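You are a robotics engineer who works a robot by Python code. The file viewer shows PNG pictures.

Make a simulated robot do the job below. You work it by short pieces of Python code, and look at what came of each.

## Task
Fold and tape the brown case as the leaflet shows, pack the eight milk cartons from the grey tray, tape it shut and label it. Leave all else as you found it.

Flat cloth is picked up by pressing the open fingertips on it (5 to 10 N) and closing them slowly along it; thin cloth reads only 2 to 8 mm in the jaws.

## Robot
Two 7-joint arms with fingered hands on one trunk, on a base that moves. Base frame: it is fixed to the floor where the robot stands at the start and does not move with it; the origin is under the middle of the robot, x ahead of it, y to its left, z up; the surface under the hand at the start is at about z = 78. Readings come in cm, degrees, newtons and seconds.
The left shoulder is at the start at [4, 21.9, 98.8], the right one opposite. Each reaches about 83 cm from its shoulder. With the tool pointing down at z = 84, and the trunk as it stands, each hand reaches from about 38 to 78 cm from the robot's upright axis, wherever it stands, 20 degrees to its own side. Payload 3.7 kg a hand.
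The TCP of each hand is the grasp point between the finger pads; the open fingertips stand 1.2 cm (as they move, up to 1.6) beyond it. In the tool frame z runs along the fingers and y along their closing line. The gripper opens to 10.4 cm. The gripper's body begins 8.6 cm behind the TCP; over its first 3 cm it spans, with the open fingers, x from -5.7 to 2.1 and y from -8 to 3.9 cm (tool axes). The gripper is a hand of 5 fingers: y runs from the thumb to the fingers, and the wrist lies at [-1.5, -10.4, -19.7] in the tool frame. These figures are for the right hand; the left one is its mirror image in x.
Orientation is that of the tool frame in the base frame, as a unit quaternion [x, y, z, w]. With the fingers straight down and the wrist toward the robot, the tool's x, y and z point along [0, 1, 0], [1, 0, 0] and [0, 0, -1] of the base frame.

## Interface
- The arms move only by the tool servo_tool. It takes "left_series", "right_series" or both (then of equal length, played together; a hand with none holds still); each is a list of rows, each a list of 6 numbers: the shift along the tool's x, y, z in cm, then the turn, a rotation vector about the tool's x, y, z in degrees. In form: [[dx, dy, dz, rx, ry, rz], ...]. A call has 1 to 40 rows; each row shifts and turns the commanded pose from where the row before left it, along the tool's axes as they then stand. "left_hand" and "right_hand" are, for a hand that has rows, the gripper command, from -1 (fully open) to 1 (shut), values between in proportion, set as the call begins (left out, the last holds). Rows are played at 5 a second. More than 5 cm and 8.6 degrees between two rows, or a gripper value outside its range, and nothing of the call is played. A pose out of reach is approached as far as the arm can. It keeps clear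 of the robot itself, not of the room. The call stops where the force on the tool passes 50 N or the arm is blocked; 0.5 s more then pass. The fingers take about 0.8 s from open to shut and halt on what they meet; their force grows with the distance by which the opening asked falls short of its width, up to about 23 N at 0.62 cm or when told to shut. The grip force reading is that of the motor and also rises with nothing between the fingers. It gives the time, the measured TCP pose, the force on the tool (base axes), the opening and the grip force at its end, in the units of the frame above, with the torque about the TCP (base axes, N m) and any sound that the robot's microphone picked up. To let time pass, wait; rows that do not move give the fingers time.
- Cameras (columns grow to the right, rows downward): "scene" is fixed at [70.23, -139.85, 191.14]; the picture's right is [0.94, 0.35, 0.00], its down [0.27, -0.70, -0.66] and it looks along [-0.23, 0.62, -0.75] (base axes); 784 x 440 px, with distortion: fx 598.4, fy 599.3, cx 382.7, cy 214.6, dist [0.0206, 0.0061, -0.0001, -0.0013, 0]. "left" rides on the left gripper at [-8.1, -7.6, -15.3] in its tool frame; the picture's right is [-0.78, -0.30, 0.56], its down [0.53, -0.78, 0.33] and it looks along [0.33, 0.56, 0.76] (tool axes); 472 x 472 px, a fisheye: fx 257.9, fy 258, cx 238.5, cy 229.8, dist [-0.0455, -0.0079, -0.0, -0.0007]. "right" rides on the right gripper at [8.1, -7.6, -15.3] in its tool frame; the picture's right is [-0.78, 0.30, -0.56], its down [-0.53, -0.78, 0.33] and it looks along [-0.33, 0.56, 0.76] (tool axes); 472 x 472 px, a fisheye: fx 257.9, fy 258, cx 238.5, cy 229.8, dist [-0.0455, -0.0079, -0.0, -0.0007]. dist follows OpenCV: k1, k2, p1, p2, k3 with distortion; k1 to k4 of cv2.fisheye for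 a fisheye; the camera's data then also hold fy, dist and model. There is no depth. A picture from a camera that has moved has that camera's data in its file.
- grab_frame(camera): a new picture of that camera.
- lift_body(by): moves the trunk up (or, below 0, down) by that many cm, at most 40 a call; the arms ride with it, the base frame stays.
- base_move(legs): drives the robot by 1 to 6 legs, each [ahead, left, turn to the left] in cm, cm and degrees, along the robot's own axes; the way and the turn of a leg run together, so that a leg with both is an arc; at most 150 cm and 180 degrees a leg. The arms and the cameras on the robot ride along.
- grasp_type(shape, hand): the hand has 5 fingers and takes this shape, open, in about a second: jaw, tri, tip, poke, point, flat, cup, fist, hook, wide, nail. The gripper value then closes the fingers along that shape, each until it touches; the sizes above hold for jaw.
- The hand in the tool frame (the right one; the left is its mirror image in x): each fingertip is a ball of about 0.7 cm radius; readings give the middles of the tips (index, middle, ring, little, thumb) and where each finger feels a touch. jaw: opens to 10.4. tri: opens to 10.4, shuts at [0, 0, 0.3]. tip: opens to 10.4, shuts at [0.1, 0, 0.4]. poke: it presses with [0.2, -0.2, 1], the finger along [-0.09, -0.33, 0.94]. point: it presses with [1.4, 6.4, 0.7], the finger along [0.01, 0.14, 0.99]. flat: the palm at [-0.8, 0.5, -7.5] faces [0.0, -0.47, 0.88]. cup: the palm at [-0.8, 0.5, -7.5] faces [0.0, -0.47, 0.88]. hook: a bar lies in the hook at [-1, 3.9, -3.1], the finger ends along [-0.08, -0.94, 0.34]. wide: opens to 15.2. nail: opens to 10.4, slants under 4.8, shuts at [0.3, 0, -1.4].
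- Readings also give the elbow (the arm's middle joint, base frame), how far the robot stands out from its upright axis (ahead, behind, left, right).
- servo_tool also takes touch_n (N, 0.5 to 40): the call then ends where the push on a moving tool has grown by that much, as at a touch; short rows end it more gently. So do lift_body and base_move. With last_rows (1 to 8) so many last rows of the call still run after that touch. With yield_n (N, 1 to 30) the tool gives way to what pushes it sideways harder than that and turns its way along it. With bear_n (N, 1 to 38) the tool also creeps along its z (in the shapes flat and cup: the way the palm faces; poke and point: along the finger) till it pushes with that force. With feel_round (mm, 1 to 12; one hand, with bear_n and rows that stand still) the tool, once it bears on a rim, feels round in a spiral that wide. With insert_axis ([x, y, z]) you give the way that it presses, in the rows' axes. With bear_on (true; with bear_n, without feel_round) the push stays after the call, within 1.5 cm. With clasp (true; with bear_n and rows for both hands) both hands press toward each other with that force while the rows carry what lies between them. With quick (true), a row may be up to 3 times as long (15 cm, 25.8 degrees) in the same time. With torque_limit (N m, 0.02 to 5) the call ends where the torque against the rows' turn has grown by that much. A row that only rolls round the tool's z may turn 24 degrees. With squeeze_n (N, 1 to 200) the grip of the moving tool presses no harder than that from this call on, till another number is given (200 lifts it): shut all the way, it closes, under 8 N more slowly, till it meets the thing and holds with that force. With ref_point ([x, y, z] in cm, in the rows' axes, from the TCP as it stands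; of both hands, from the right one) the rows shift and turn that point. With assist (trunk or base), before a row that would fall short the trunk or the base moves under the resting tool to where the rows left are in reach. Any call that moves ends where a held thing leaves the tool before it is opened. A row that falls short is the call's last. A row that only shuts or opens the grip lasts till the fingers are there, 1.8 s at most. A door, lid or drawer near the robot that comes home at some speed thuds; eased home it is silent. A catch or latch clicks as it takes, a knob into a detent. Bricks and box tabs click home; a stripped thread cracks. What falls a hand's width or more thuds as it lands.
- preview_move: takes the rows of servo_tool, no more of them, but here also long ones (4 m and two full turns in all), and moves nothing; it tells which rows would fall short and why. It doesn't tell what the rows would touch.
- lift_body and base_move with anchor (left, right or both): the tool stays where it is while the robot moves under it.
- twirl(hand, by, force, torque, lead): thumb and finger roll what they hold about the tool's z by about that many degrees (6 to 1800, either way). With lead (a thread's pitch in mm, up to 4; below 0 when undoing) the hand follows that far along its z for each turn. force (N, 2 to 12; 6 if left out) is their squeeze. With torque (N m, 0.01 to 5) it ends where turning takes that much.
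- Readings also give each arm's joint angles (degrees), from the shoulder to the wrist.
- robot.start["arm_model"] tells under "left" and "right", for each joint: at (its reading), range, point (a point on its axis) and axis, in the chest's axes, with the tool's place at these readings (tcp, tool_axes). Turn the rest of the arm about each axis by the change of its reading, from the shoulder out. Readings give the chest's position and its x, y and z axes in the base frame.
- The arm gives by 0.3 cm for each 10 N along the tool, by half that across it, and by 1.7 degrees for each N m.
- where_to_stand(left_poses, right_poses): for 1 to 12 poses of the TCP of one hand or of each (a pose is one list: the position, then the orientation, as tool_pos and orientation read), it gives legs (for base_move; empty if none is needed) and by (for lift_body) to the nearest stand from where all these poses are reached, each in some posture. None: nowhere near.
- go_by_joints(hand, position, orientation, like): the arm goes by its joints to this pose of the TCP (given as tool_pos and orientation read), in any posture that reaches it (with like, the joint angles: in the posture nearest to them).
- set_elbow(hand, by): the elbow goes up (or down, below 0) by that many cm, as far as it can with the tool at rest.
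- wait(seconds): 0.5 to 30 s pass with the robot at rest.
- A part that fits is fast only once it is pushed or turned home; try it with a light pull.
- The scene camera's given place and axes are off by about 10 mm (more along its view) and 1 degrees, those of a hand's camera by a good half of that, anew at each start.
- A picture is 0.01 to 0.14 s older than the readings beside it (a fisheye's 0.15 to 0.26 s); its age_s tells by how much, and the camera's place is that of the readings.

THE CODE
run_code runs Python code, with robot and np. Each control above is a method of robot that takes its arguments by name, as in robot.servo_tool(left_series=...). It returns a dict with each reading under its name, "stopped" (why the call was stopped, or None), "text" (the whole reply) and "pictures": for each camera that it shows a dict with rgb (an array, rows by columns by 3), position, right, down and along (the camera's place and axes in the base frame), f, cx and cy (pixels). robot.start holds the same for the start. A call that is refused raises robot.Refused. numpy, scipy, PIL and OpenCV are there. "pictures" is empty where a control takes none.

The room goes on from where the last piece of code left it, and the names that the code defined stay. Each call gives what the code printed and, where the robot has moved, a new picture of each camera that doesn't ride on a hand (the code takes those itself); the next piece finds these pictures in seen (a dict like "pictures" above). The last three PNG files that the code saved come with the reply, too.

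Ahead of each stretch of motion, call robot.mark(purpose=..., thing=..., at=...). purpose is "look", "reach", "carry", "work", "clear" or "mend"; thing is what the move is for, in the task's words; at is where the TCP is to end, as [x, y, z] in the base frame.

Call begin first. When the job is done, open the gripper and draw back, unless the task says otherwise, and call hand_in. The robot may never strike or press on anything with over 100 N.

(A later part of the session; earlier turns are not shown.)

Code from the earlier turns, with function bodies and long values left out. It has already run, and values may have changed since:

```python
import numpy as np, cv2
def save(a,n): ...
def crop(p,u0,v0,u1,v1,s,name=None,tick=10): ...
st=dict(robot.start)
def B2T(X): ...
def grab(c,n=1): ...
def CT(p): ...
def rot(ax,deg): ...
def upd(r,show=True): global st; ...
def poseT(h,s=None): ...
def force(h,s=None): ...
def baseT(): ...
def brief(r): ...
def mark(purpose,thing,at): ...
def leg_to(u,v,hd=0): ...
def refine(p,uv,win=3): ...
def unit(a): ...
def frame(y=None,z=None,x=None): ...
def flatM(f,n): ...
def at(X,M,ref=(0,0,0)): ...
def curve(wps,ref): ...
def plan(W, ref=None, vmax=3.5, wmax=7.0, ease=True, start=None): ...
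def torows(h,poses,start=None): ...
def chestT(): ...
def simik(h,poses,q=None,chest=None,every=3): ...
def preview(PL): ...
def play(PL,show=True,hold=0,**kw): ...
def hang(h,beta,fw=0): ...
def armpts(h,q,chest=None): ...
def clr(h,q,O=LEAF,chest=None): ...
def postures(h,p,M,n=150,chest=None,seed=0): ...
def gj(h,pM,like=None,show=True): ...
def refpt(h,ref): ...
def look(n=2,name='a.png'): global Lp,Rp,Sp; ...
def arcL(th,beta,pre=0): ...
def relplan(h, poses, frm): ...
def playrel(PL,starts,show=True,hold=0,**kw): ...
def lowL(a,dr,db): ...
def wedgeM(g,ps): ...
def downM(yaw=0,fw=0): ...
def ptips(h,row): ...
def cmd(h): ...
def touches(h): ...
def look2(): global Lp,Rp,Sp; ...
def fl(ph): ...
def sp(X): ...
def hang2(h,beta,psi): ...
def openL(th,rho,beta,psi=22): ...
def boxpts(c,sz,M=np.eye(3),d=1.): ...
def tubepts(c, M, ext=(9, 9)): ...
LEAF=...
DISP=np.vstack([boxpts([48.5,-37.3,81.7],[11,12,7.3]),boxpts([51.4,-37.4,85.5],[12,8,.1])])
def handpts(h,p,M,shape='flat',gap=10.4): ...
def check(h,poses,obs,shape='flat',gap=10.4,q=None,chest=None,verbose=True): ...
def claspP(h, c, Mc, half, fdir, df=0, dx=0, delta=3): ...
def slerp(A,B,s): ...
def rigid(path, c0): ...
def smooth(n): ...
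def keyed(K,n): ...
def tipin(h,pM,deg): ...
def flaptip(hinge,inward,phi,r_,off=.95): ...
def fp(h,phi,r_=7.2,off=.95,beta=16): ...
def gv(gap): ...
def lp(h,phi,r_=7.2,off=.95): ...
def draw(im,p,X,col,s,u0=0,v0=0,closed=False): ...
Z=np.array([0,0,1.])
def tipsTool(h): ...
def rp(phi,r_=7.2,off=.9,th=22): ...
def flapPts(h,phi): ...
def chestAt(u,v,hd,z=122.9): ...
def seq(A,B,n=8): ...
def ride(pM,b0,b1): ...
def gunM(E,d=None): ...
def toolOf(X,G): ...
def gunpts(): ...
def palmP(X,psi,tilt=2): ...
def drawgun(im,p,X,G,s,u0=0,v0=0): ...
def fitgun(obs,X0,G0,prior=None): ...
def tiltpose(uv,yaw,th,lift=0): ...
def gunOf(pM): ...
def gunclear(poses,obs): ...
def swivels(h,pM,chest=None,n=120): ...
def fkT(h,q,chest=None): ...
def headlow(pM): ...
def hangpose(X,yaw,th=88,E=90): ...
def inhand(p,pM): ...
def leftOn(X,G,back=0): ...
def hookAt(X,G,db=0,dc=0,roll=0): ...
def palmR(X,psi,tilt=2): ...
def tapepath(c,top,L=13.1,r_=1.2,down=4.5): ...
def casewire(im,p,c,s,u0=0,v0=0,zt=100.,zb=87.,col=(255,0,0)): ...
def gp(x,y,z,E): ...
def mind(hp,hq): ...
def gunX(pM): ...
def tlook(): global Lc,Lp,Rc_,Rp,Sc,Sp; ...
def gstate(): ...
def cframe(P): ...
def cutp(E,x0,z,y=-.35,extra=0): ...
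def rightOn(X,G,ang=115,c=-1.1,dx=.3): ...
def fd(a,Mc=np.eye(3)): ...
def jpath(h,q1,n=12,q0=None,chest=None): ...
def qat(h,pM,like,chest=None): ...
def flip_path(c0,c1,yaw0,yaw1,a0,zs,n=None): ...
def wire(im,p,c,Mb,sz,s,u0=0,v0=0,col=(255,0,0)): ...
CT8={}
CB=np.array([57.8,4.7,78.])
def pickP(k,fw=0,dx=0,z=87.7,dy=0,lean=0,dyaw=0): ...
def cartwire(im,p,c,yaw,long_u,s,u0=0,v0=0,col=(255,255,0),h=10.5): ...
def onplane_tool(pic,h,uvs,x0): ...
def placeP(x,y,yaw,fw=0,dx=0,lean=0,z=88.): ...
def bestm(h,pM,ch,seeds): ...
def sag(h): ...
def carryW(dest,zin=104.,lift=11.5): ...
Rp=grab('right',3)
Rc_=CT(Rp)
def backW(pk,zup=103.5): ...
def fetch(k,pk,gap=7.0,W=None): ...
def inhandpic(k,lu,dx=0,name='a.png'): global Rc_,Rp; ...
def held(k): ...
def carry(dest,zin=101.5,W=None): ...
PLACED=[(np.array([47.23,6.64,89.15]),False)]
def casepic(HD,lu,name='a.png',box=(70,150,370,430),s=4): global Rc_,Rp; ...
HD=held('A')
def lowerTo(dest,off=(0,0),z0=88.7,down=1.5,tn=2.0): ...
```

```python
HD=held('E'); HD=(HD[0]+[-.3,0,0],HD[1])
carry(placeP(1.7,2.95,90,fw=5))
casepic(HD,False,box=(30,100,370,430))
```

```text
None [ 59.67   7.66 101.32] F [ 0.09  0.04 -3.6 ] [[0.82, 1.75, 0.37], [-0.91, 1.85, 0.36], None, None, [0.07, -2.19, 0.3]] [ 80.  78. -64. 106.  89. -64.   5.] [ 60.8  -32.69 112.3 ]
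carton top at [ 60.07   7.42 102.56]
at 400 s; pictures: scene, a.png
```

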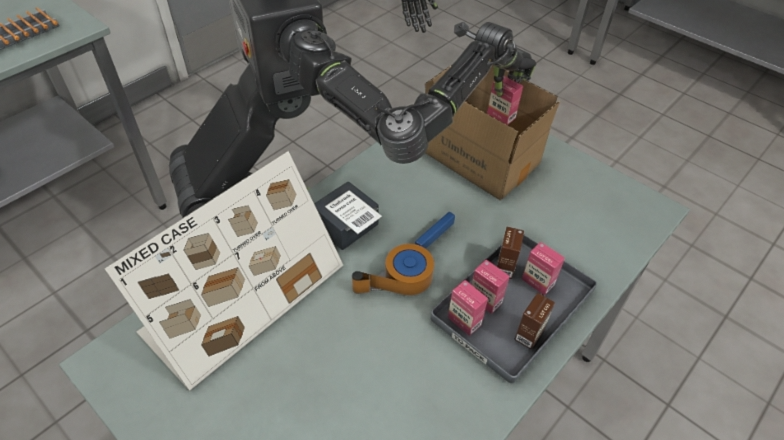

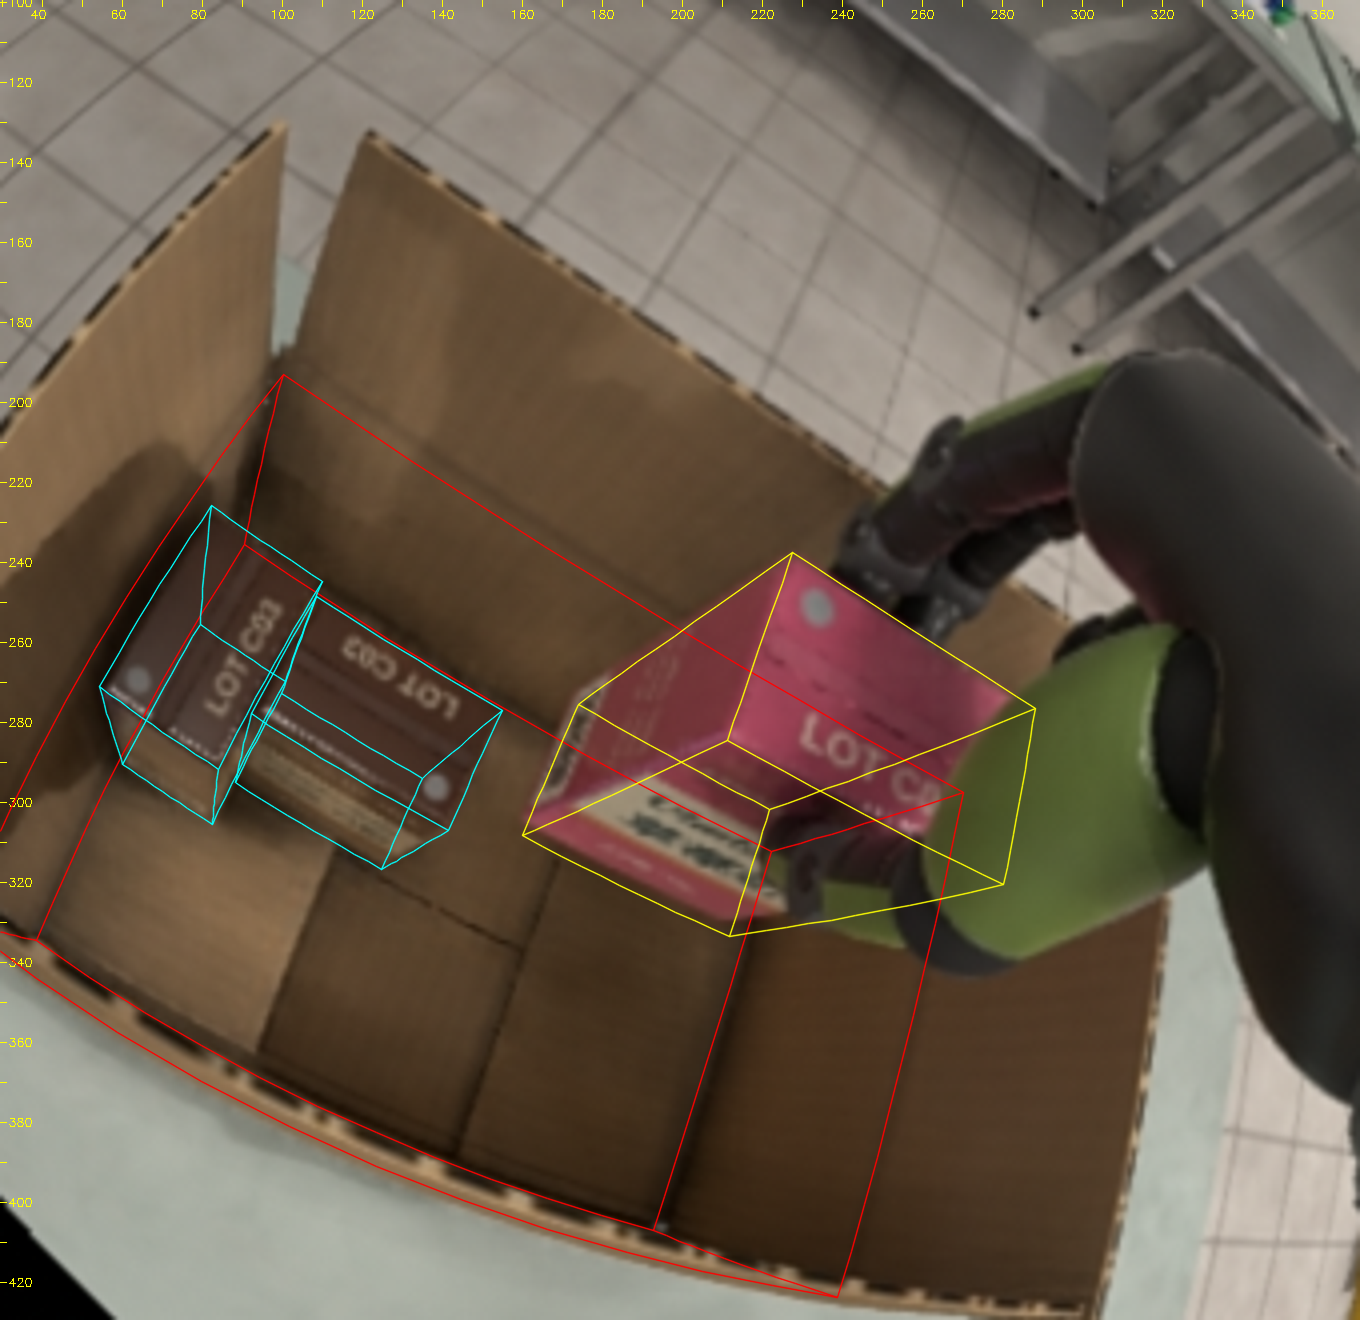

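```python
if lowerTo(placeP(.85,3.05,90,fw=5),off=(.65,0),z0=88.55,down=1.5):
    p,M=poseT('right'); PLACED.append((p+M@HD[0],True))
    ok=fetch('D',pickP('D',lean=12,dx=.3,z=87.6),gap=5.2)
    inhandpic('D',False)
```

```text
F [-0.25 -0.43 -2.6 ] None [58.66  7.7  88.56]
set [58.73  7.72 88.05] F [-0.79  0.32 -2.  ] True carton top [59.13  7.48 89.29]
at pick, err [-0.18 -0.15  0.06] F [-0.34  0.29 -0.4 ] None
gap 3.44 gf 13.6 touch [[0.82, 1.89, 0.35], [-0.93, 1.9, 0.48], None, None, [0.02, -2.18, 0.3]] q [ 58.  89. -71.  46.  73. -50.  24.] el [ 59.38 -39.16 111.83]
at 410 s; pictures: scene, a.png
```

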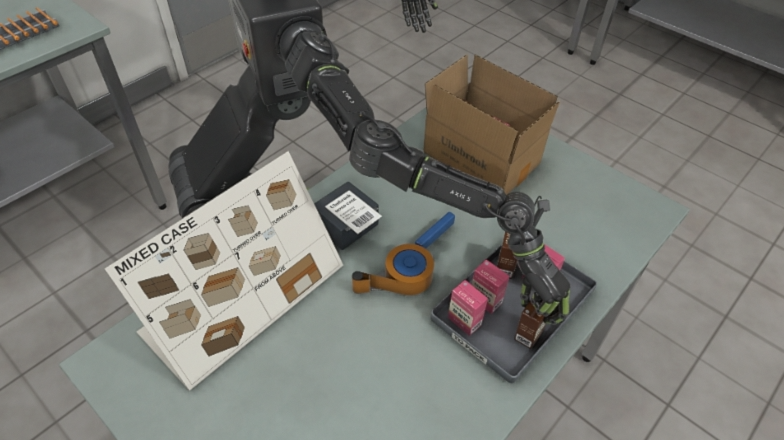

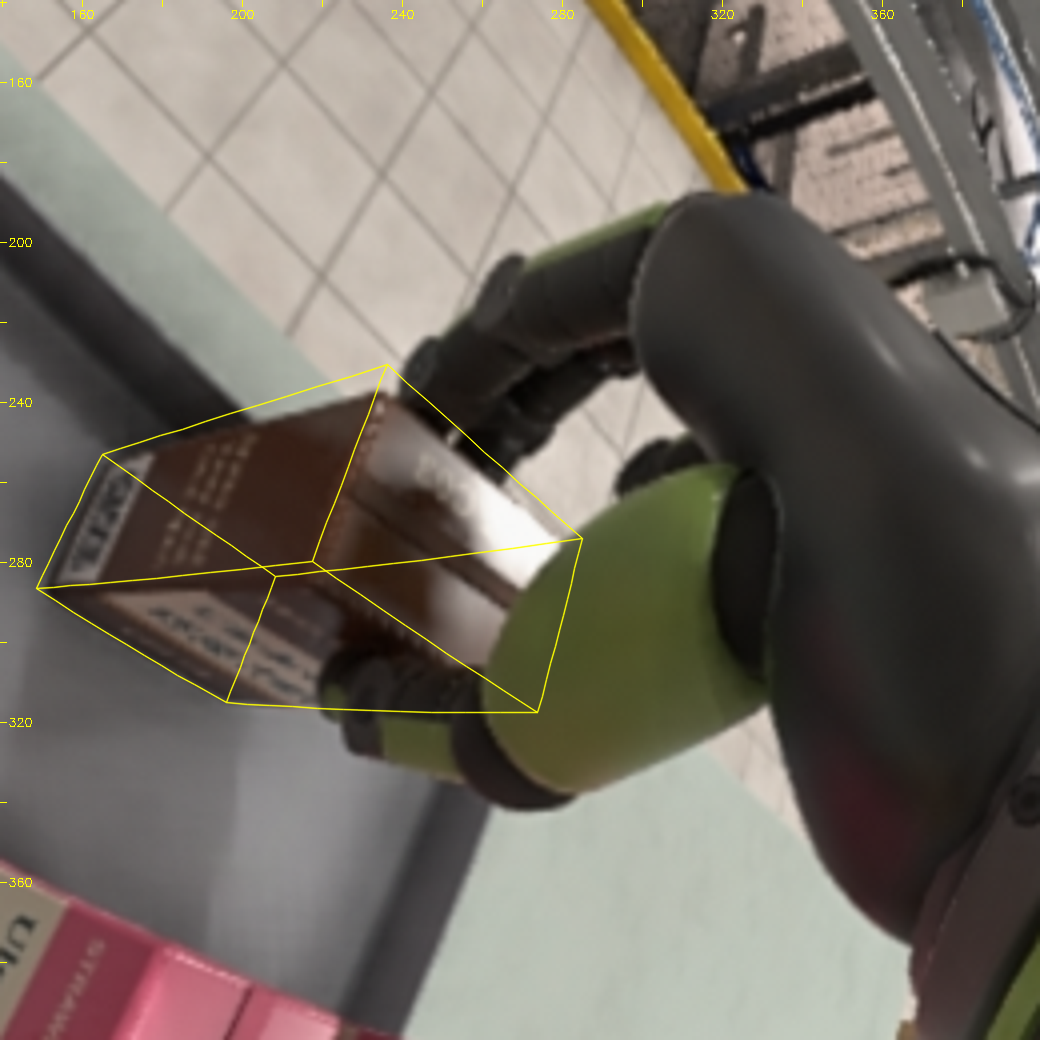

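```python
HD=held('D'); print(HD[0]); HD=(np.array([HD[0][0],-.14,HD[0][2]]),HD[1])
carry(placeP(8.2,3.0,90,lean=12))
casepic(HD,False,box=(20,70,370,430),s=3)
```

```text
[-0.42  0.17 -1.08]
None [ 66.11   7.77 101.39] F [-0.21 -0.52 -2.8 ] [[0.87, 1.86, 0.42], [-0.96, 1.96, 0.43], None, None, [-0.13, -2.1, 0.38]] [ 68.  70. -46.  98.  76. -76.  -5.] [ 61.27 -29.92 110.08]
carton top at [ 66.3    7.63 102.53]
at 415 s; pictures: scene, a.png
```

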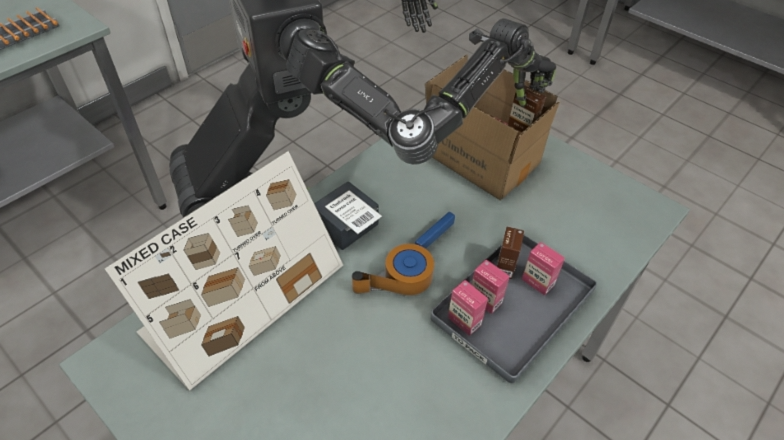

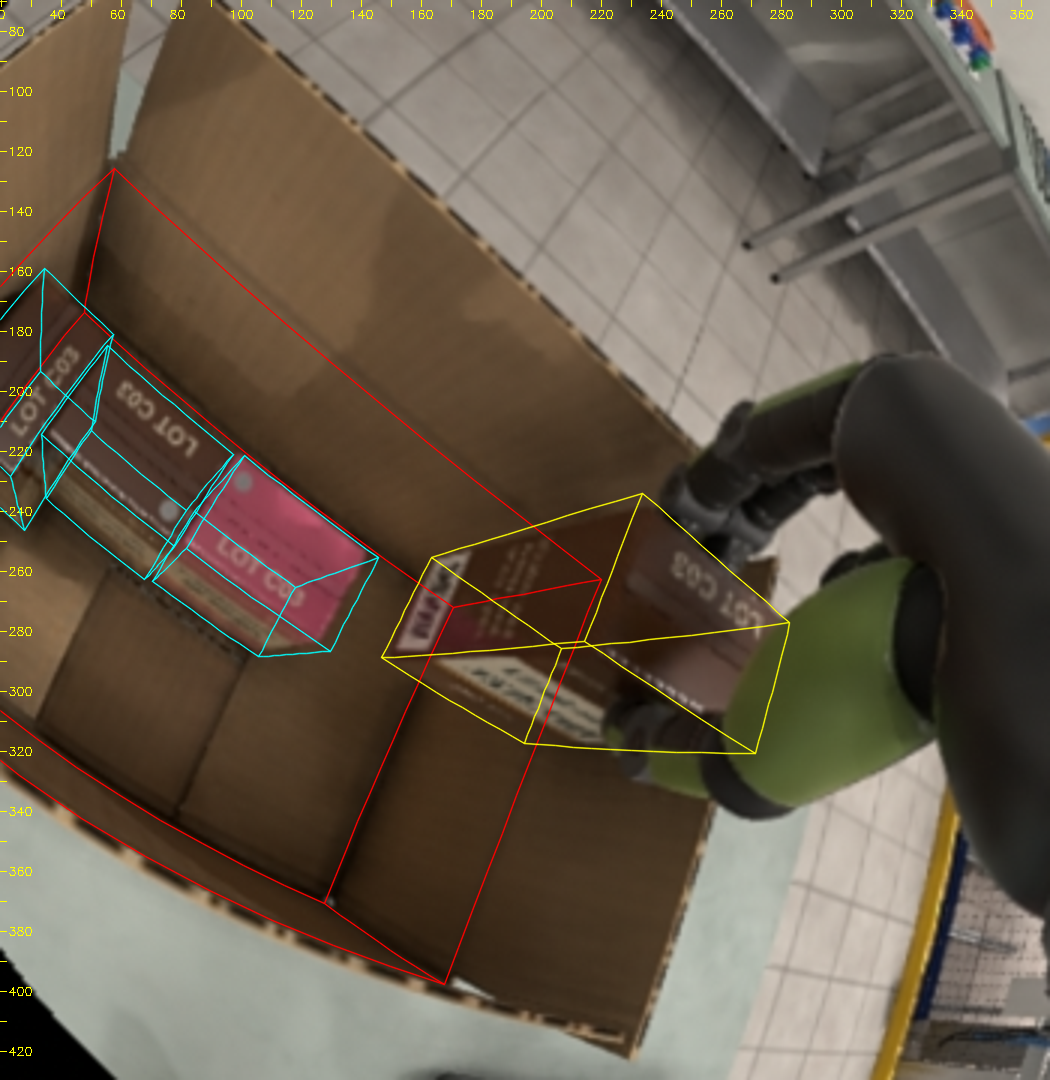

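```python
if lowerTo(placeP(7.85,3.05,90,lean=12),off=(.35,0),z0=88.7,down=1.5):
    p,M=poseT('right'); PLACED.append((p+M@HD[0],True))
    pkF=pickP('F',lean=15,dx=.7,dyaw=90,z=87.6)
    mark('clear','milk carton',p+[0,0,12])
    upd(robot.servo_tool(right_series=[[0.]*6]*2+[list(map(float,np.r_[M.T@np.array([0,-.1,dz]),0,0,0])) for dz in(.8,1.7)],right_hand=gv(5.0)),False)
    upd(robot.lift_body(by=10))
    Rp=grab('right',4); Rc_=CT(Rp); a=crop(Rp,0,70,370,430,3)
    for c_,l_ in PLACED: cartwire(a,Rc_,c_,0,l_,3,0,70,(0,255,255))
    save(a,'a.png')
    PL=plan({'right':backW(pkF)[2:]},vmax=4.2,wmax=6.5)
    dF=placeP(-4.5,-5.3,0,lean=15)
    L=lambda s,z,k: (np.r_[pkF[0][:2]+(dF[0][:2]+[0,1.5]-pkF[0][:2])*s,z],slerp(pkF[1],dF[1],k))
    W=[L(0,90.6,0),L(.02,99,.01),L(.22,108.5,.25),L(.5,112.5,.55),L(.82,112.5,.9),L(1,108,1),L(1,92,1),dF]
    PP=PL['right'][::2]+[pkF]+W; preview({'right':PP}); check('right',PP,{'leaf':LEAF,'disp':DISP},shape='jaw',gap=6)
```

```text
F [-0.22  0.02 -2.9 ] None [65.64  7.73 88.88]
set [65.51  7.79 88.07] F [ 0.19 -0.46 -2.2 ] True carton top [65.69  7.65 89.21]
t 422.0 stopped: None
  left p [ 18.71  27.76 107.77] y [-0.12  0.23 -0.97] z [ 0.91 -0.37 -0.2 ] F [-0.26  0.11  0.3 ] T [ 0.    0.04 -0.02] gap 9.6 gf 0.2 q [ 67  52 -60  98 103 -69 127] el [-24.  18. 116.]
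  right p [ 65.81   7.58 100.24] y [-0.  1. -0.] z [ 0.21 -0.   -0.98] F [-0.21  0.24 -0.4 ] T [ 0.01 -0.03  0.  ] gap 4.99 gf 0.1 q [ 52  73 -49 101  70 -58  -2] el [ 61. -32. 118.]
  | stops so far: 1
right hand would fall short: row 16 (row 16: joint 1, 2 at its end (1 is at the shoulder); short by 3.4 cm and 0.0 degrees; another posture of the arm reaches the last pose; with assist the robot looks for a place from which the rows are in reach)
right fingertips at the last pose, as now bent (base frame): [[52.2, -21.7, 87.4], [51.5, -23.3, 87.8], [47.9, -21.8, 94.1], [47.3, -22.6, 94.9], [45.8, -19.9, 87.7]]
right n 16 ik err 1.5 margin 0 q [-66 147  26 115  73 -71 141] el [ 55. -12. 132.] {}
at 422 s; pictures: scene, a.png
```

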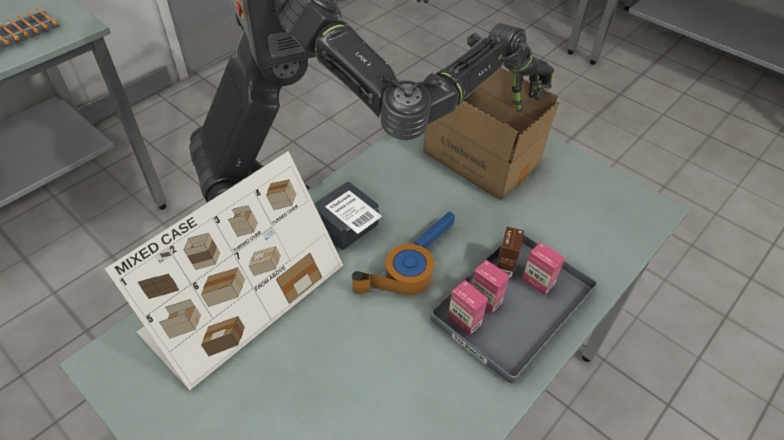

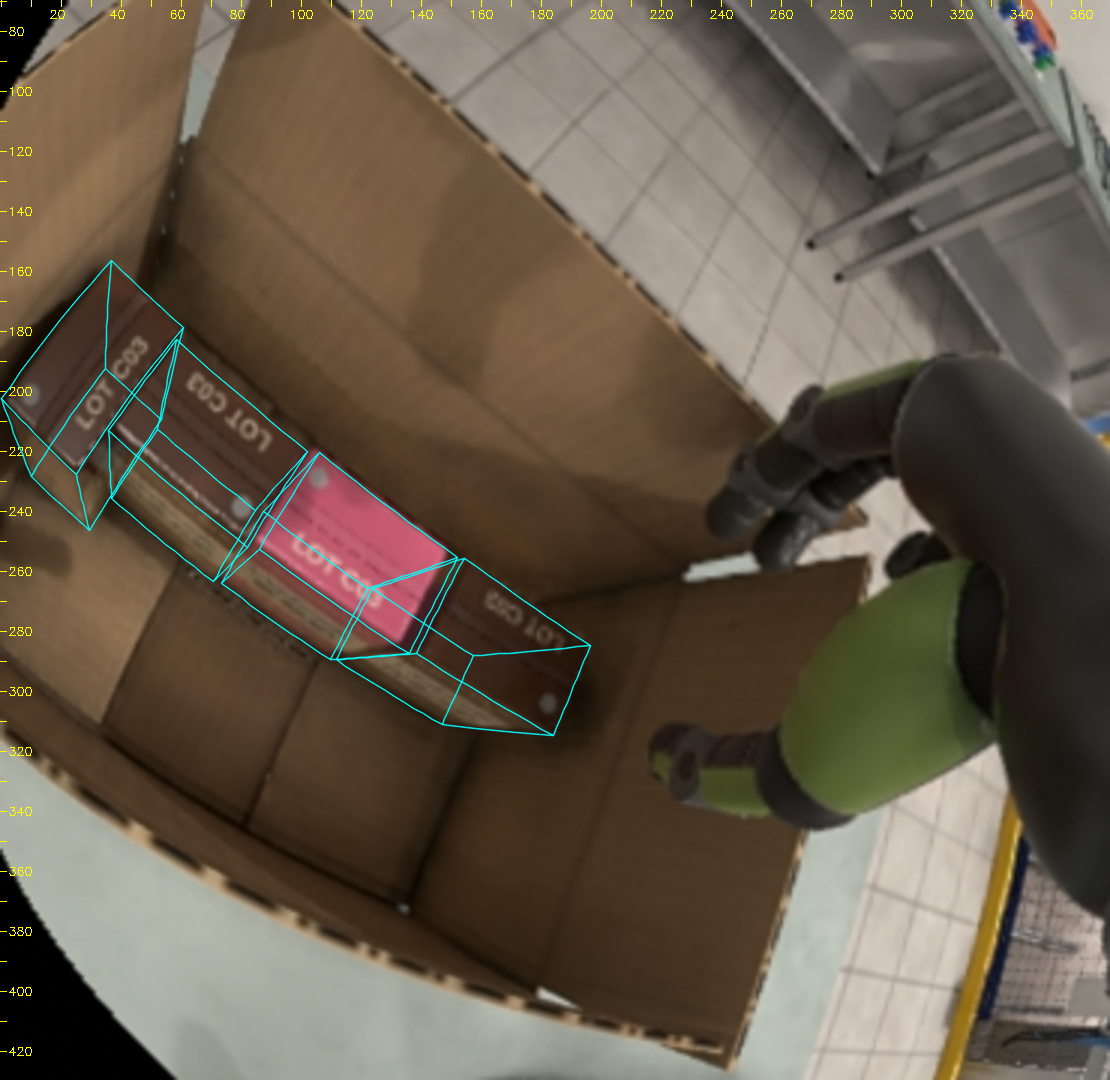

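```python
def stand(hd,vs_,zs=122.6):
    Q=rot(Z,hd); c=np.array([7.7+.55*Q[0,0],0,zs]); c[1]=vs_-(Q@np.array([3.96,-21.72,0]))[1]; return (c,Q),(7.7,c[1]-.55*Q[1,0],hd)
G2={'F':(pickP('F',lean=15,dx=.7,dyaw=-90,z=87.6),placeP(-4.5,-5.3,0,lean=15),1.5),
    'G':(pickP('G',lean=6,dx=-.6),placeP(-4.5,-2.3,0,lean=6),0),
    'H':(pickP('H',lean=15,dx=.7,z=87.6),placeP(5.8,-5.3,0,lean=15),1.5),
    'B':(pickP('B',lean=6),placeP(5.8,-1.7,0,lean=6),0)}
def cyc(pk,d,o):
    L=lambda s,z,k: (np.r_[pk[0][:2]+(d[0][:2]+[0,o]-pk[0][:2])*s,z],slerp(pk[1],d[1],k))
    return [L(0,90.6,0),L(.02,99,.01),L(.22,108.5,.25),L(.5,112.5,.55),L(.82,112.5,.9),L(1,108,1),L(1,92,1),d]
for hd,vs_ in((35,-20),(40,-22),(30,-21)):
    ch,b=stand(hd,vs_); print(b)
    q=np.array([70,60,-70,80,60,-55,60.])
    for k,(pk,d,o) in G2.items():
        q=qat('right',pk,q,ch); print(k,q.round(),end=' ')
        PP=plan({'right':cyc(pk,d,o)},start={'right':pk})['right']
        q=check('right',PP,{'leaf':LEAF,'disp':DISP},shape='jaw',gap=6,q=q,chest=ch)
        q=simik('right',PP[::-1],q,ch,every=0)
```

```text
(7.7, np.float64(-4.794847325986314), 35)
F [ 72.  32. -79.  17.  45. -85.  84.] right n 24 ik err 20.5 margin 0 q [  66  -16 -147    2   98 -100   62] el [ 40.   3. 109.] {}
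G [  70.   47. -119.    2.  137.  -46.  -15.] right n 26 ik err 21.2 margin 0 q [  69  -17 -147    2  102  -96   64] el [ 40.   4. 110.] {}
H [  68.   49. -103.    2.  111.  -43.  -11.] right n 26 ik err 15.3 margin 0 q [  72   -5 -125    2   84  -87   50] el [ 46.   0. 112.] {}
B [  73.   34. -101.    2.  100.  -41.    6.] right n 23 ik err 15.8 margin 0 q [  74   -5 -115    2   80  -83   51] el [ 46.   1. 113.] {}
(7.7, np.float64(-8.26048681514209), 40)
F [ 72.  32. -78.  10.  46. -84.  83.] right n 24 ik err 20.0 margin 0 q [  66  -15 -147    2   98 -101   65] el [ 40.   2. 109.] {}
G [ 104.   73. -147.   64.   75.  -27.   52.] right n 26 ik err 0.0 margin 1 q [ 101   30 -136  120   53  -81  139] el [ 56. -15. 127.] {}
H [ 103.   74. -147.   61.   69.  -31.   52.] right n 26 ik err 0.0 margin 0 q [ 100   38 -135  104   56  -77  114] el [ 57. -19. 126.] {}
B [  89.   50. -137.   41.   95.  -31.   44.] right n 23 ik err 0.0 margin 3 q [ 106   32 -144  104   57  -65  125] el [ 56. -17. 129.] {}
(7.7, np.float64(-4.444928229801993), 30)
F [ 73.  27. -80.  17.  43. -85.  84.] right n 24 ik err 2.0 margin 0 q [  82   35 -112  118   45 -100  115] el [ 54. -22. 118.] {}
G [  80.   64. -109.   53.   76.  -34.   35.] right n 26 ik err 0.0 margin 11 q [  86   34 -116  118   43  -91  123] el [ 54. -21. 120.] {}
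H [  80.   64. -113.   49.   72.  -35.   35.] right n 26 ik err 0.0 margin 15 q [  87   37 -115  101   46  -85  101] el [ 54. -23. 120.] {}
B [  75.   33. -103.   13.   91.  -38.   17.] right n 23 ik err 0.0 margin 20 q [  92   34 -122  101   48  -74  110] el [ 54. -22. 123.] {}
at 422 s; pictures: none, as the robot has not moved
```

```python
G2={'G':(pickP('G',lean=15,dx=.7,z=87.6),placeP(-4.5,-5.3,0,lean=15),1.5),
    'F':(pickP('F',lean=6,dx=-.6,dyaw=-90),placeP(-4.5,-2.3,0,lean=6),0),
    'H':(pickP('H',lean=15,dx=.7,z=87.6),placeP(5.8,-5.3,0,lean=15),1.5),
    'B':(pickP('B',lean=6),placeP(5.8,-1.7,0,lean=6),0)}
ch,b=stand(38,-21); print(b)
p0,M0=cmd('right'); Mup=slerp(M0,rot(Z,27)@G2['G'][0][1],.35)
PL=plan({'right':[(p0+[0,0,3],M0),(p0+[1,-2,6],Mup)]},vmax=4,wmax=7)
print(ride(PL['right'][-1],baseT(),np.array(b))[0])
mark('reach','milk carton',G2['G'][0][0])
play(PL,show=False,right_hand=gv(7.6))
upd(robot.base_move(legs=[leg_to(*b)]))
print(baseT(),chestT()[0]+chestT()[1]@np.array([3.96,-21.72,0]))
p0,M0=cmd('right'); pk=G2['G'][0]
L=lambda s,z,k: (np.r_[p0[:2]+(pk[0][:2]-p0[:2])*s,z],slerp(M0,pk[1],k))
WG=[L(.4,104,.5),L(.8,99,.9),L(.97,94.5,1),L(1,91,1),pk]
for k in G2:
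    PP=plan({'right':WG+cyc(*G2[k]) if k=='G' else WG[:2]+[(G2[k][0][0]+[0,0,8],G2[k][0][1]),G2[k][0]]+cyc(*G2[k])},vmax=5,wmax=8.5,ease=False)
    r=robot.preview_move(right_series=torows('right',PP['right'])[:40]); print(k,len(PP['right']),r['text'].split('\n')[0])
```

```text
(7.7, np.float64(-6.6610396853807154), 38)
[ 72.99  -8.94 106.53]
t 426.0 stopped: None
  left p [ 41.17  32.67 107.84] y [-0.    0.26 -0.97] z [ 0.62 -0.76 -0.2 ] F [-0.26  0.11 -0.3 ] T [-0.03  0.04  0.  ] gap 9.6 gf 0.2 q [ 67  52 -60  98 103 -69 126] el [ -1.  44. 116.]
  right p [ 72.98  -9.4  106.62] y [ 0.78  0.63 -0.01] z [ 0.14 -0.18 -0.97] F [-0.65  0.27 -0.6 ] T [0.   0.02 0.03] gap 7.76 gf 0.1 q [ 59  72 -47 107  58 -78  23] el [ 50. -39. 119.]
  | stops so far: 1
[ 7.79 -6.41 37.3 ] [ 24.34 -21.35 122.98]
G 24 every row is in reach
F 30 every row is in reach
H 26 every row is in reach
B 24 every row is in reach
at 426 s; pictures: scene
```

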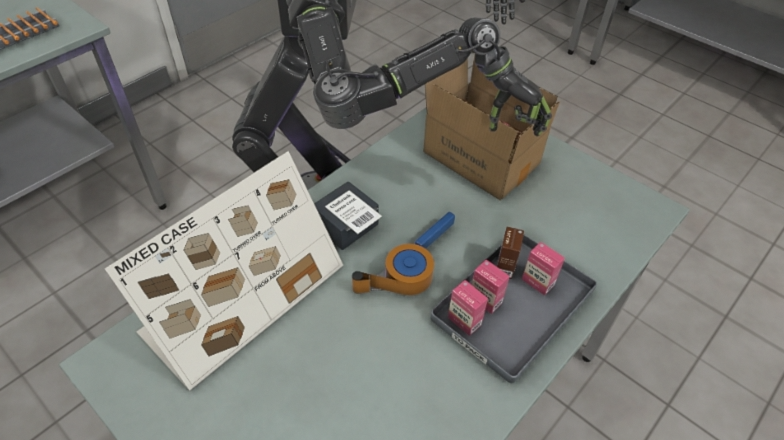

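```python
def fetch(k,pk,gap=7.0,W=None,hold=2):
    PL=plan({'right':W or backW(pk)},vmax=4.2,wmax=6.5); PL['right']=[cmd('right')]*hold+PL['right']
    r=robot.preview_move(right_series=torows('right',PL['right']))
    if not r['text'].startswith('every'): print(r['text']); return False
    mark('reach','milk carton',pk[0])
    r=play(PL,right_hand=gv(gap),show=False); e=poseT('right')[0]-pk[0]; print('at pick, err',e,'F',force('right'),r['stopped'])
    if r['stopped'] or np.linalg.norm(force('right'))>2.5 or np.abs(e).max()>.6: brief(r); return False
    r=upd(robot.servo_tool(right_series=[[0.]*6],right_hand=1,squeeze_n=14),False)
    print('gap',st['right_finger_gap'],'gf',st['right_grip_force'],'touch',r.get('right_touch'),'q',np.round(st['right_joint angles']),'el',B2T(st['right_elbow']))
    return True
pk=pickP('G',lean=15,dx=.55,z=87.6)
WG=[L(.4,104,.5),L(.8,99,.9),L(.97,94.5,1),(pk[0]+[0,0,3.4],pk[1]),pk]
ok=fetch('G',pk,gap=7.6,W=WG,hold=0)
inhandpic('G',True)
```

```text
at pick, err [ 0.14  0.25 -0.12] F [-0.67 -1.25  0.6 ] None
gap 5.94 gf 13.9 touch [[0.86, 3.06, 0.39], [-0.97, 3.11, 0.5], None, None, [0.04, -3.23, 0.3]] q [ 43.  68. -52.  62.  43. -53.  39.] el [ 49.47 -38.6  114.27]
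at 430 s; pictures: scene, a.png
```

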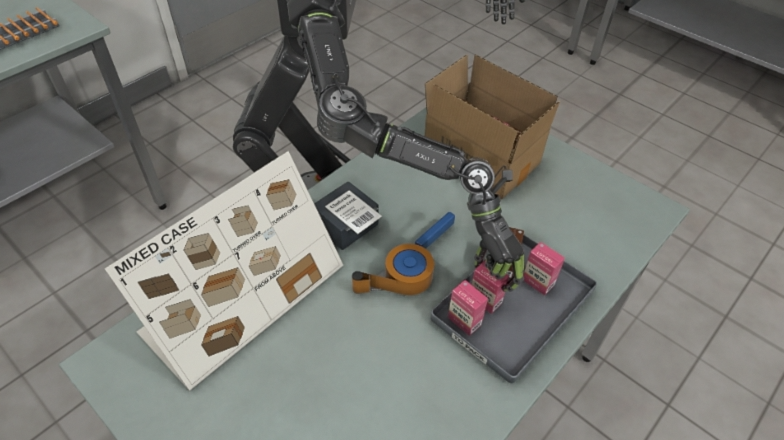

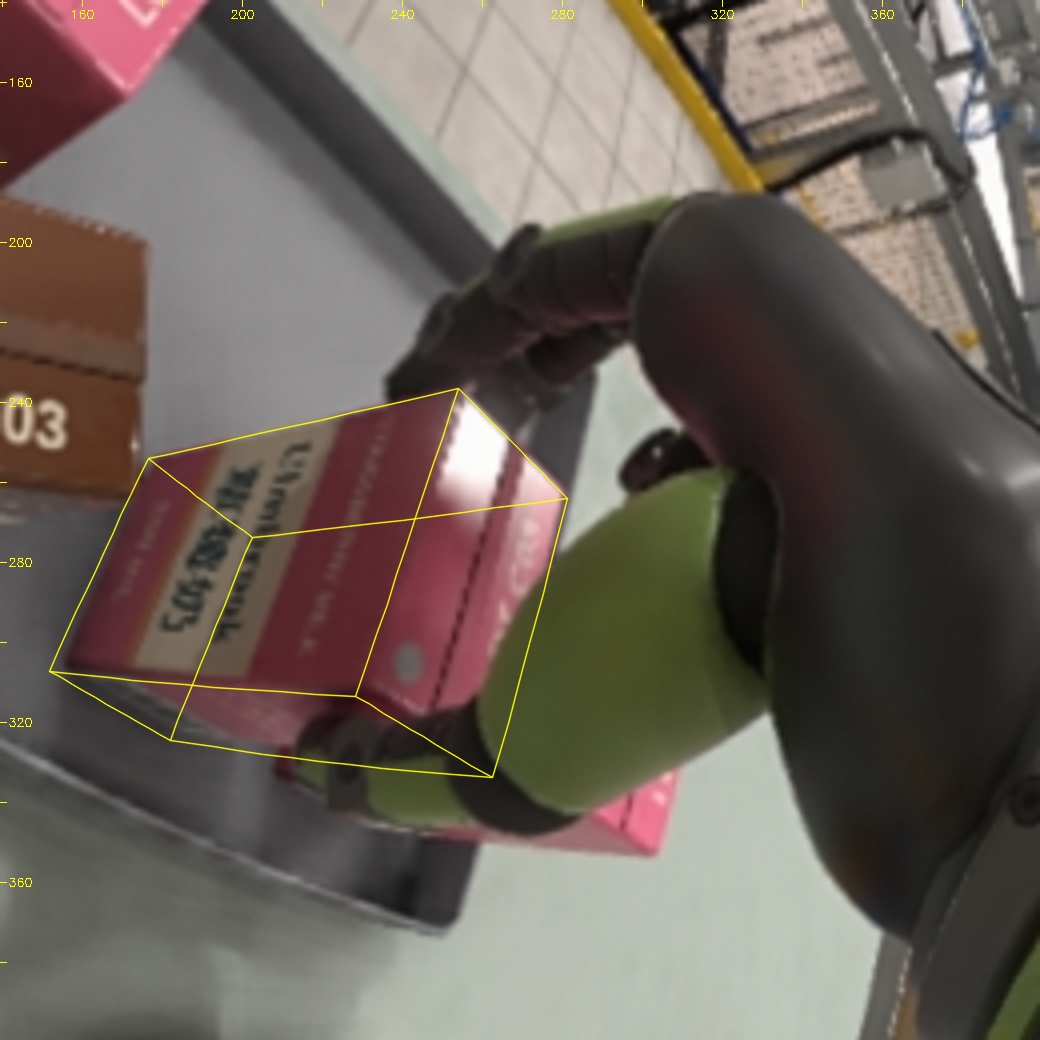

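```python
HD=held('G'); print(HD[0])
carry(placeP(-4.5,-3.65,0,lean=15),zin=102)
casepic(HD,True,box=(60,100,400,472),s=3)
Sp=grab('scene',3); save(crop(Sp,400,0,600,210,5),'b.png')
```

```text
[-1.14 -0.15 -1.09]
None [ 53.09   1.02 102.19] F [ 0.09  0.04 -2.8 ] [[0.88, 2.95, 0.38], [-0.83, 2.99, 0.42], None, None, [0.01, -3.27, 0.3]] [ 113.   36. -118.  125.   72.  -99.  118.] [ 54.26 -19.73 132.65]
carton top at [ 52.94   0.2  103.54]
at 435 s; pictures: scene, a.png, b.png
```

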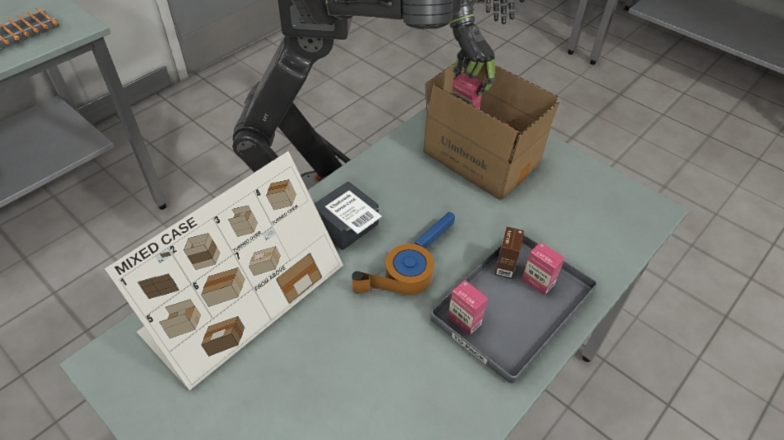

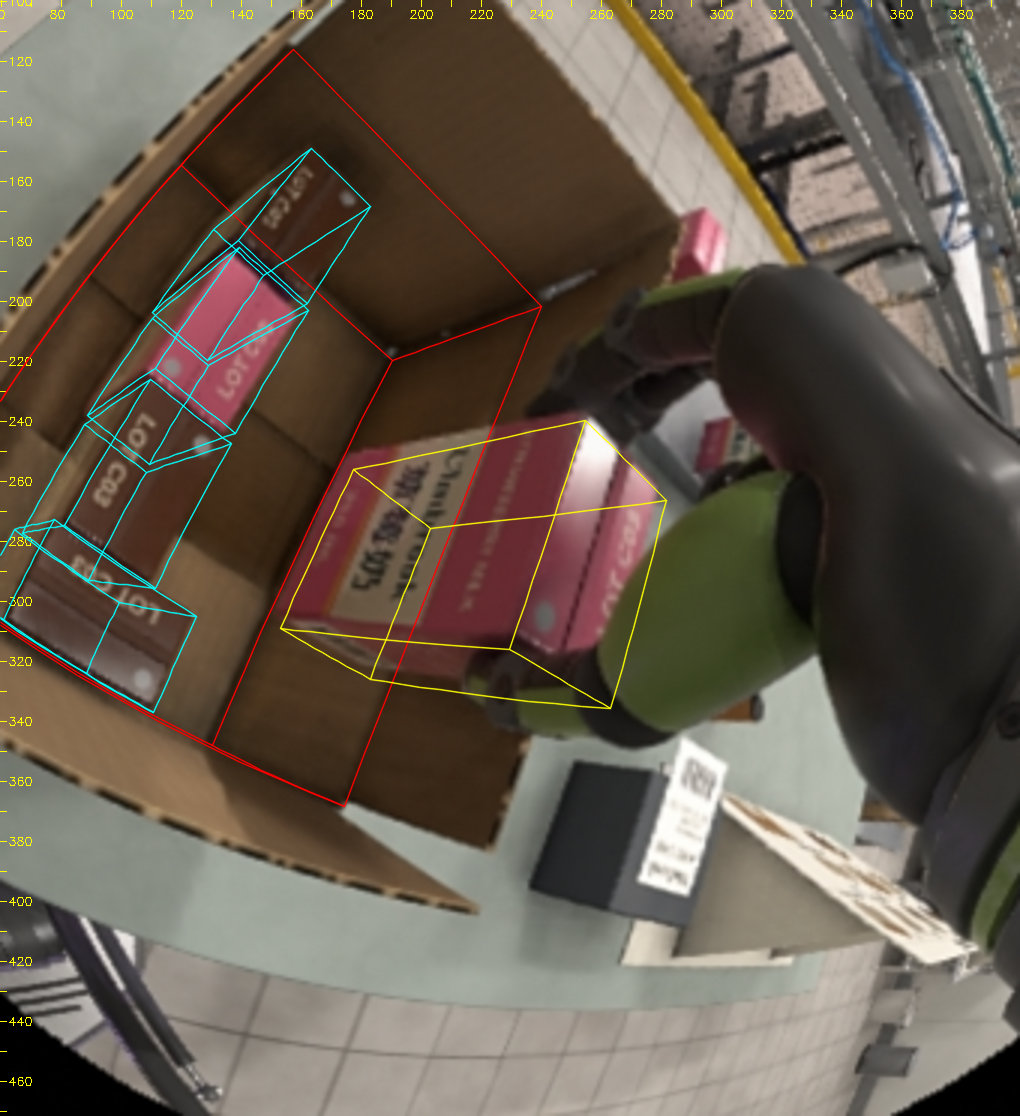

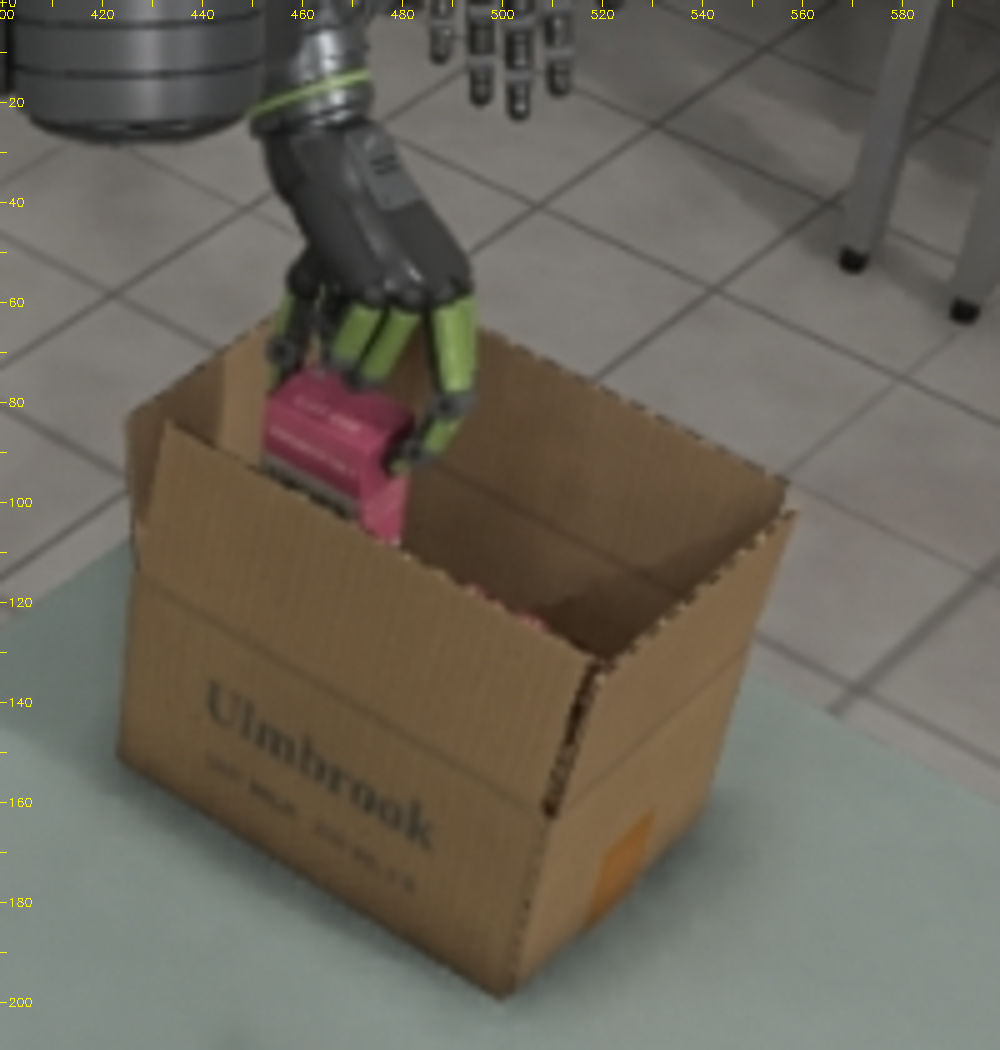

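```python
def lowerR(dest,off,z0=88.55,down=1.4,tn=2.0):
    p1,M1=dest; X=lambda o,z:(np.r_[p1[:2]+np.array(o),z],M1); off=np.array(off)
    W=[X(off,97.5),X(off,93.2),X(off*.8,91),X(off*.35,89.7),X(off*.05,89.1),X((0,0),z0)]
    r=play(plan({'right':W},vmax=2.2),show=False)
    print('F',force('right'),r['stopped'],poseT('right')[0],r.get('right_touch'))
    if r['stopped'] or force('right')[2]>0.5: brief(r); return False
    r=play({'right':[X((0,0),z0-down*s) for s in np.linspace(0,1,5)[1:]]},touch_n=tn,show=False)
    p,M=poseT('right'); print('set',p,'F',force('right'),bool(r['stopped']),'carton top',p+M@HD[0]); return bool(r['stopped']) and p[2]<88.5
ok=lowerR(placeP(-4.5,-5.45,0,lean=15),(0,1.8))
casepic(HD,True,box=(0,0,472,472),s=2)
Sp=grab('scene',3); save(crop(Sp,400,0,600,210,5),'b.png')
```

```text
F [ 0.25  4.33 -0.6 ] None [53.28 -0.49 88.87] [[0.86, 2.97, 0.4], [-0.75, 3.02, 0.41], None, [-4.94, 0.92, -4.41], [0.09, -3.28, 0.28]]
set [53.2  -0.34 87.96] F [-0.24  3.69  3.4 ] True carton top [53.04 -1.14 89.31]
carton top at [53.04 -1.14 89.31]
at 438 s; pictures: scene, a.png, b.png
```

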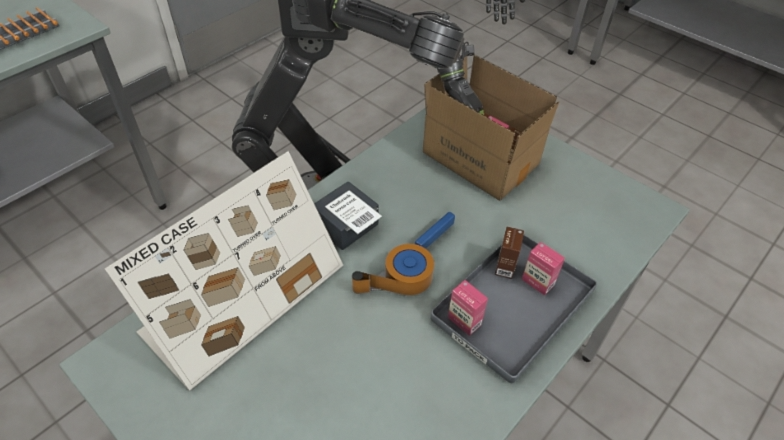

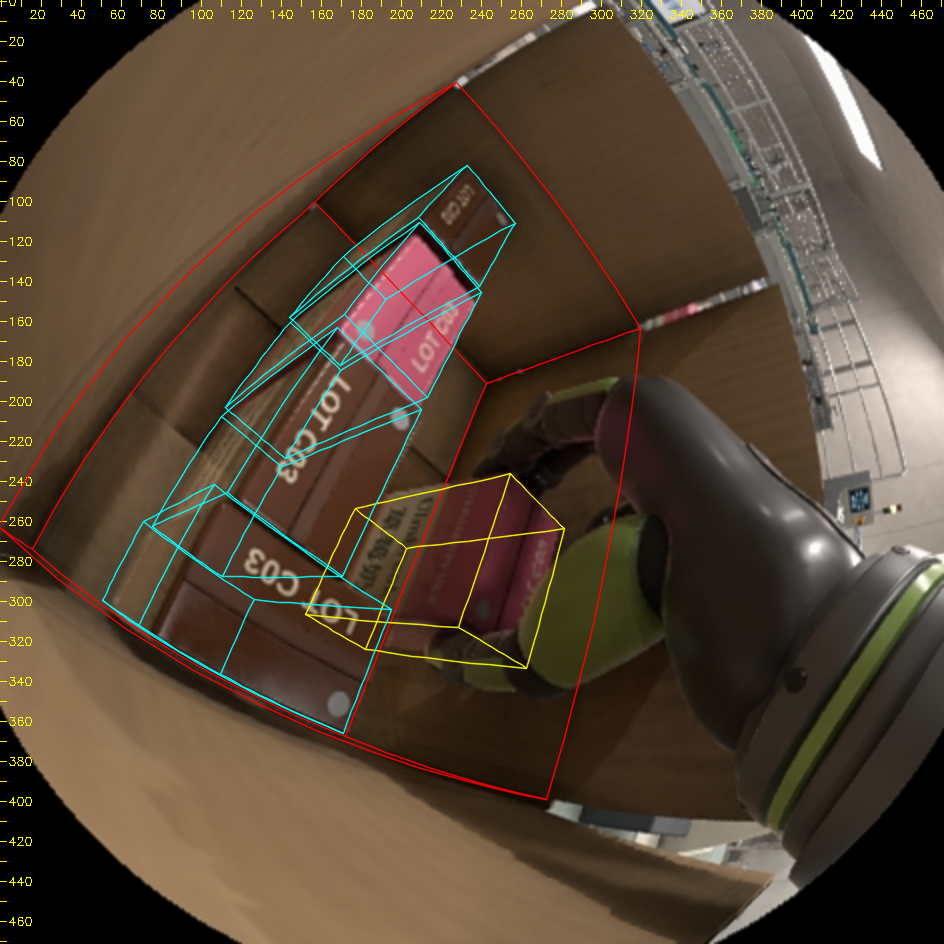

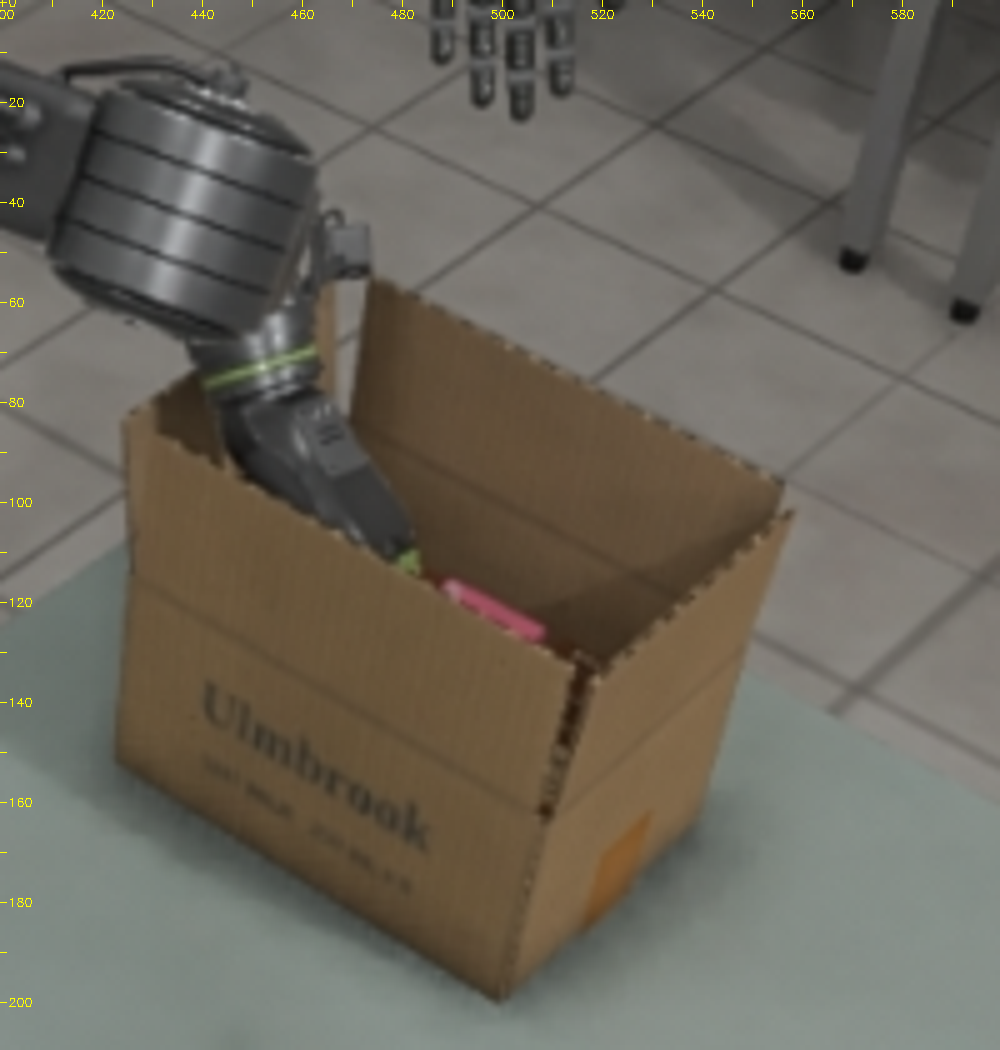

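```python
p,M=poseT('right'); PLACED.append((p+M@HD[0],True))
def backR(pk,sh=1.7):
    p0,M0=cmd('right'); p1,M1=pk; pa=p0+[0,sh,0]
    L=lambda s,z,k: (np.r_[pa[:2]+(p1[:2]-pa[:2])*s,z],slerp(M0,M1,k))
    return [(p0+[0,sh*.2,1.4],M0),(p0+[0,sh*.65,3.5],M0),L(0,95,0),L(.02,102,0.01),L(.2,106,.15),L(.5,105.5,.55),L(.8,100.5,.9),L(.97,94.5,1),L(1,91,1),L(1,p1[2],1)]
pk=pickP('F',lean=6,dx=-.55,dyaw=-90)
W=backR(pk); PP=plan({'right':W})['right']
check('right',PP[6:],{'case':boxpts([57.8,4.7,99.6],[28,18.4,1.]),'G':boxpts(np.r_[CT8['B'][0][:2],83.5],[6.3,4,10.5])},shape='jaw',gap=7.3)
ok=fetch('F',pk,gap=7.3,W=W)
inhandpic('F',False)
```

```text
right n 14 ik err 0.0 margin 13 q [  86   45 -124   44   79  -76  106] el [ 56. -24. 120.] {'hand-case': (4.7, 0), 'hand-G': (3.6, 13)}
at pick, err [ 0.06 -0.11 -0.13] F [ 0.8 -0.1 -0.5] None
gap 5.63 gf 14.0 touch [[0.91, 3.13, 0.41], [-0.78, 2.9, 0.35], None, None, [-0.01, -3.38, 0.3]] q [  88.   46. -124.   46.   78.  -77.  107.] el [ 55.69 -24.77 119.49]
at 446 s; pictures: scene, a.png
```

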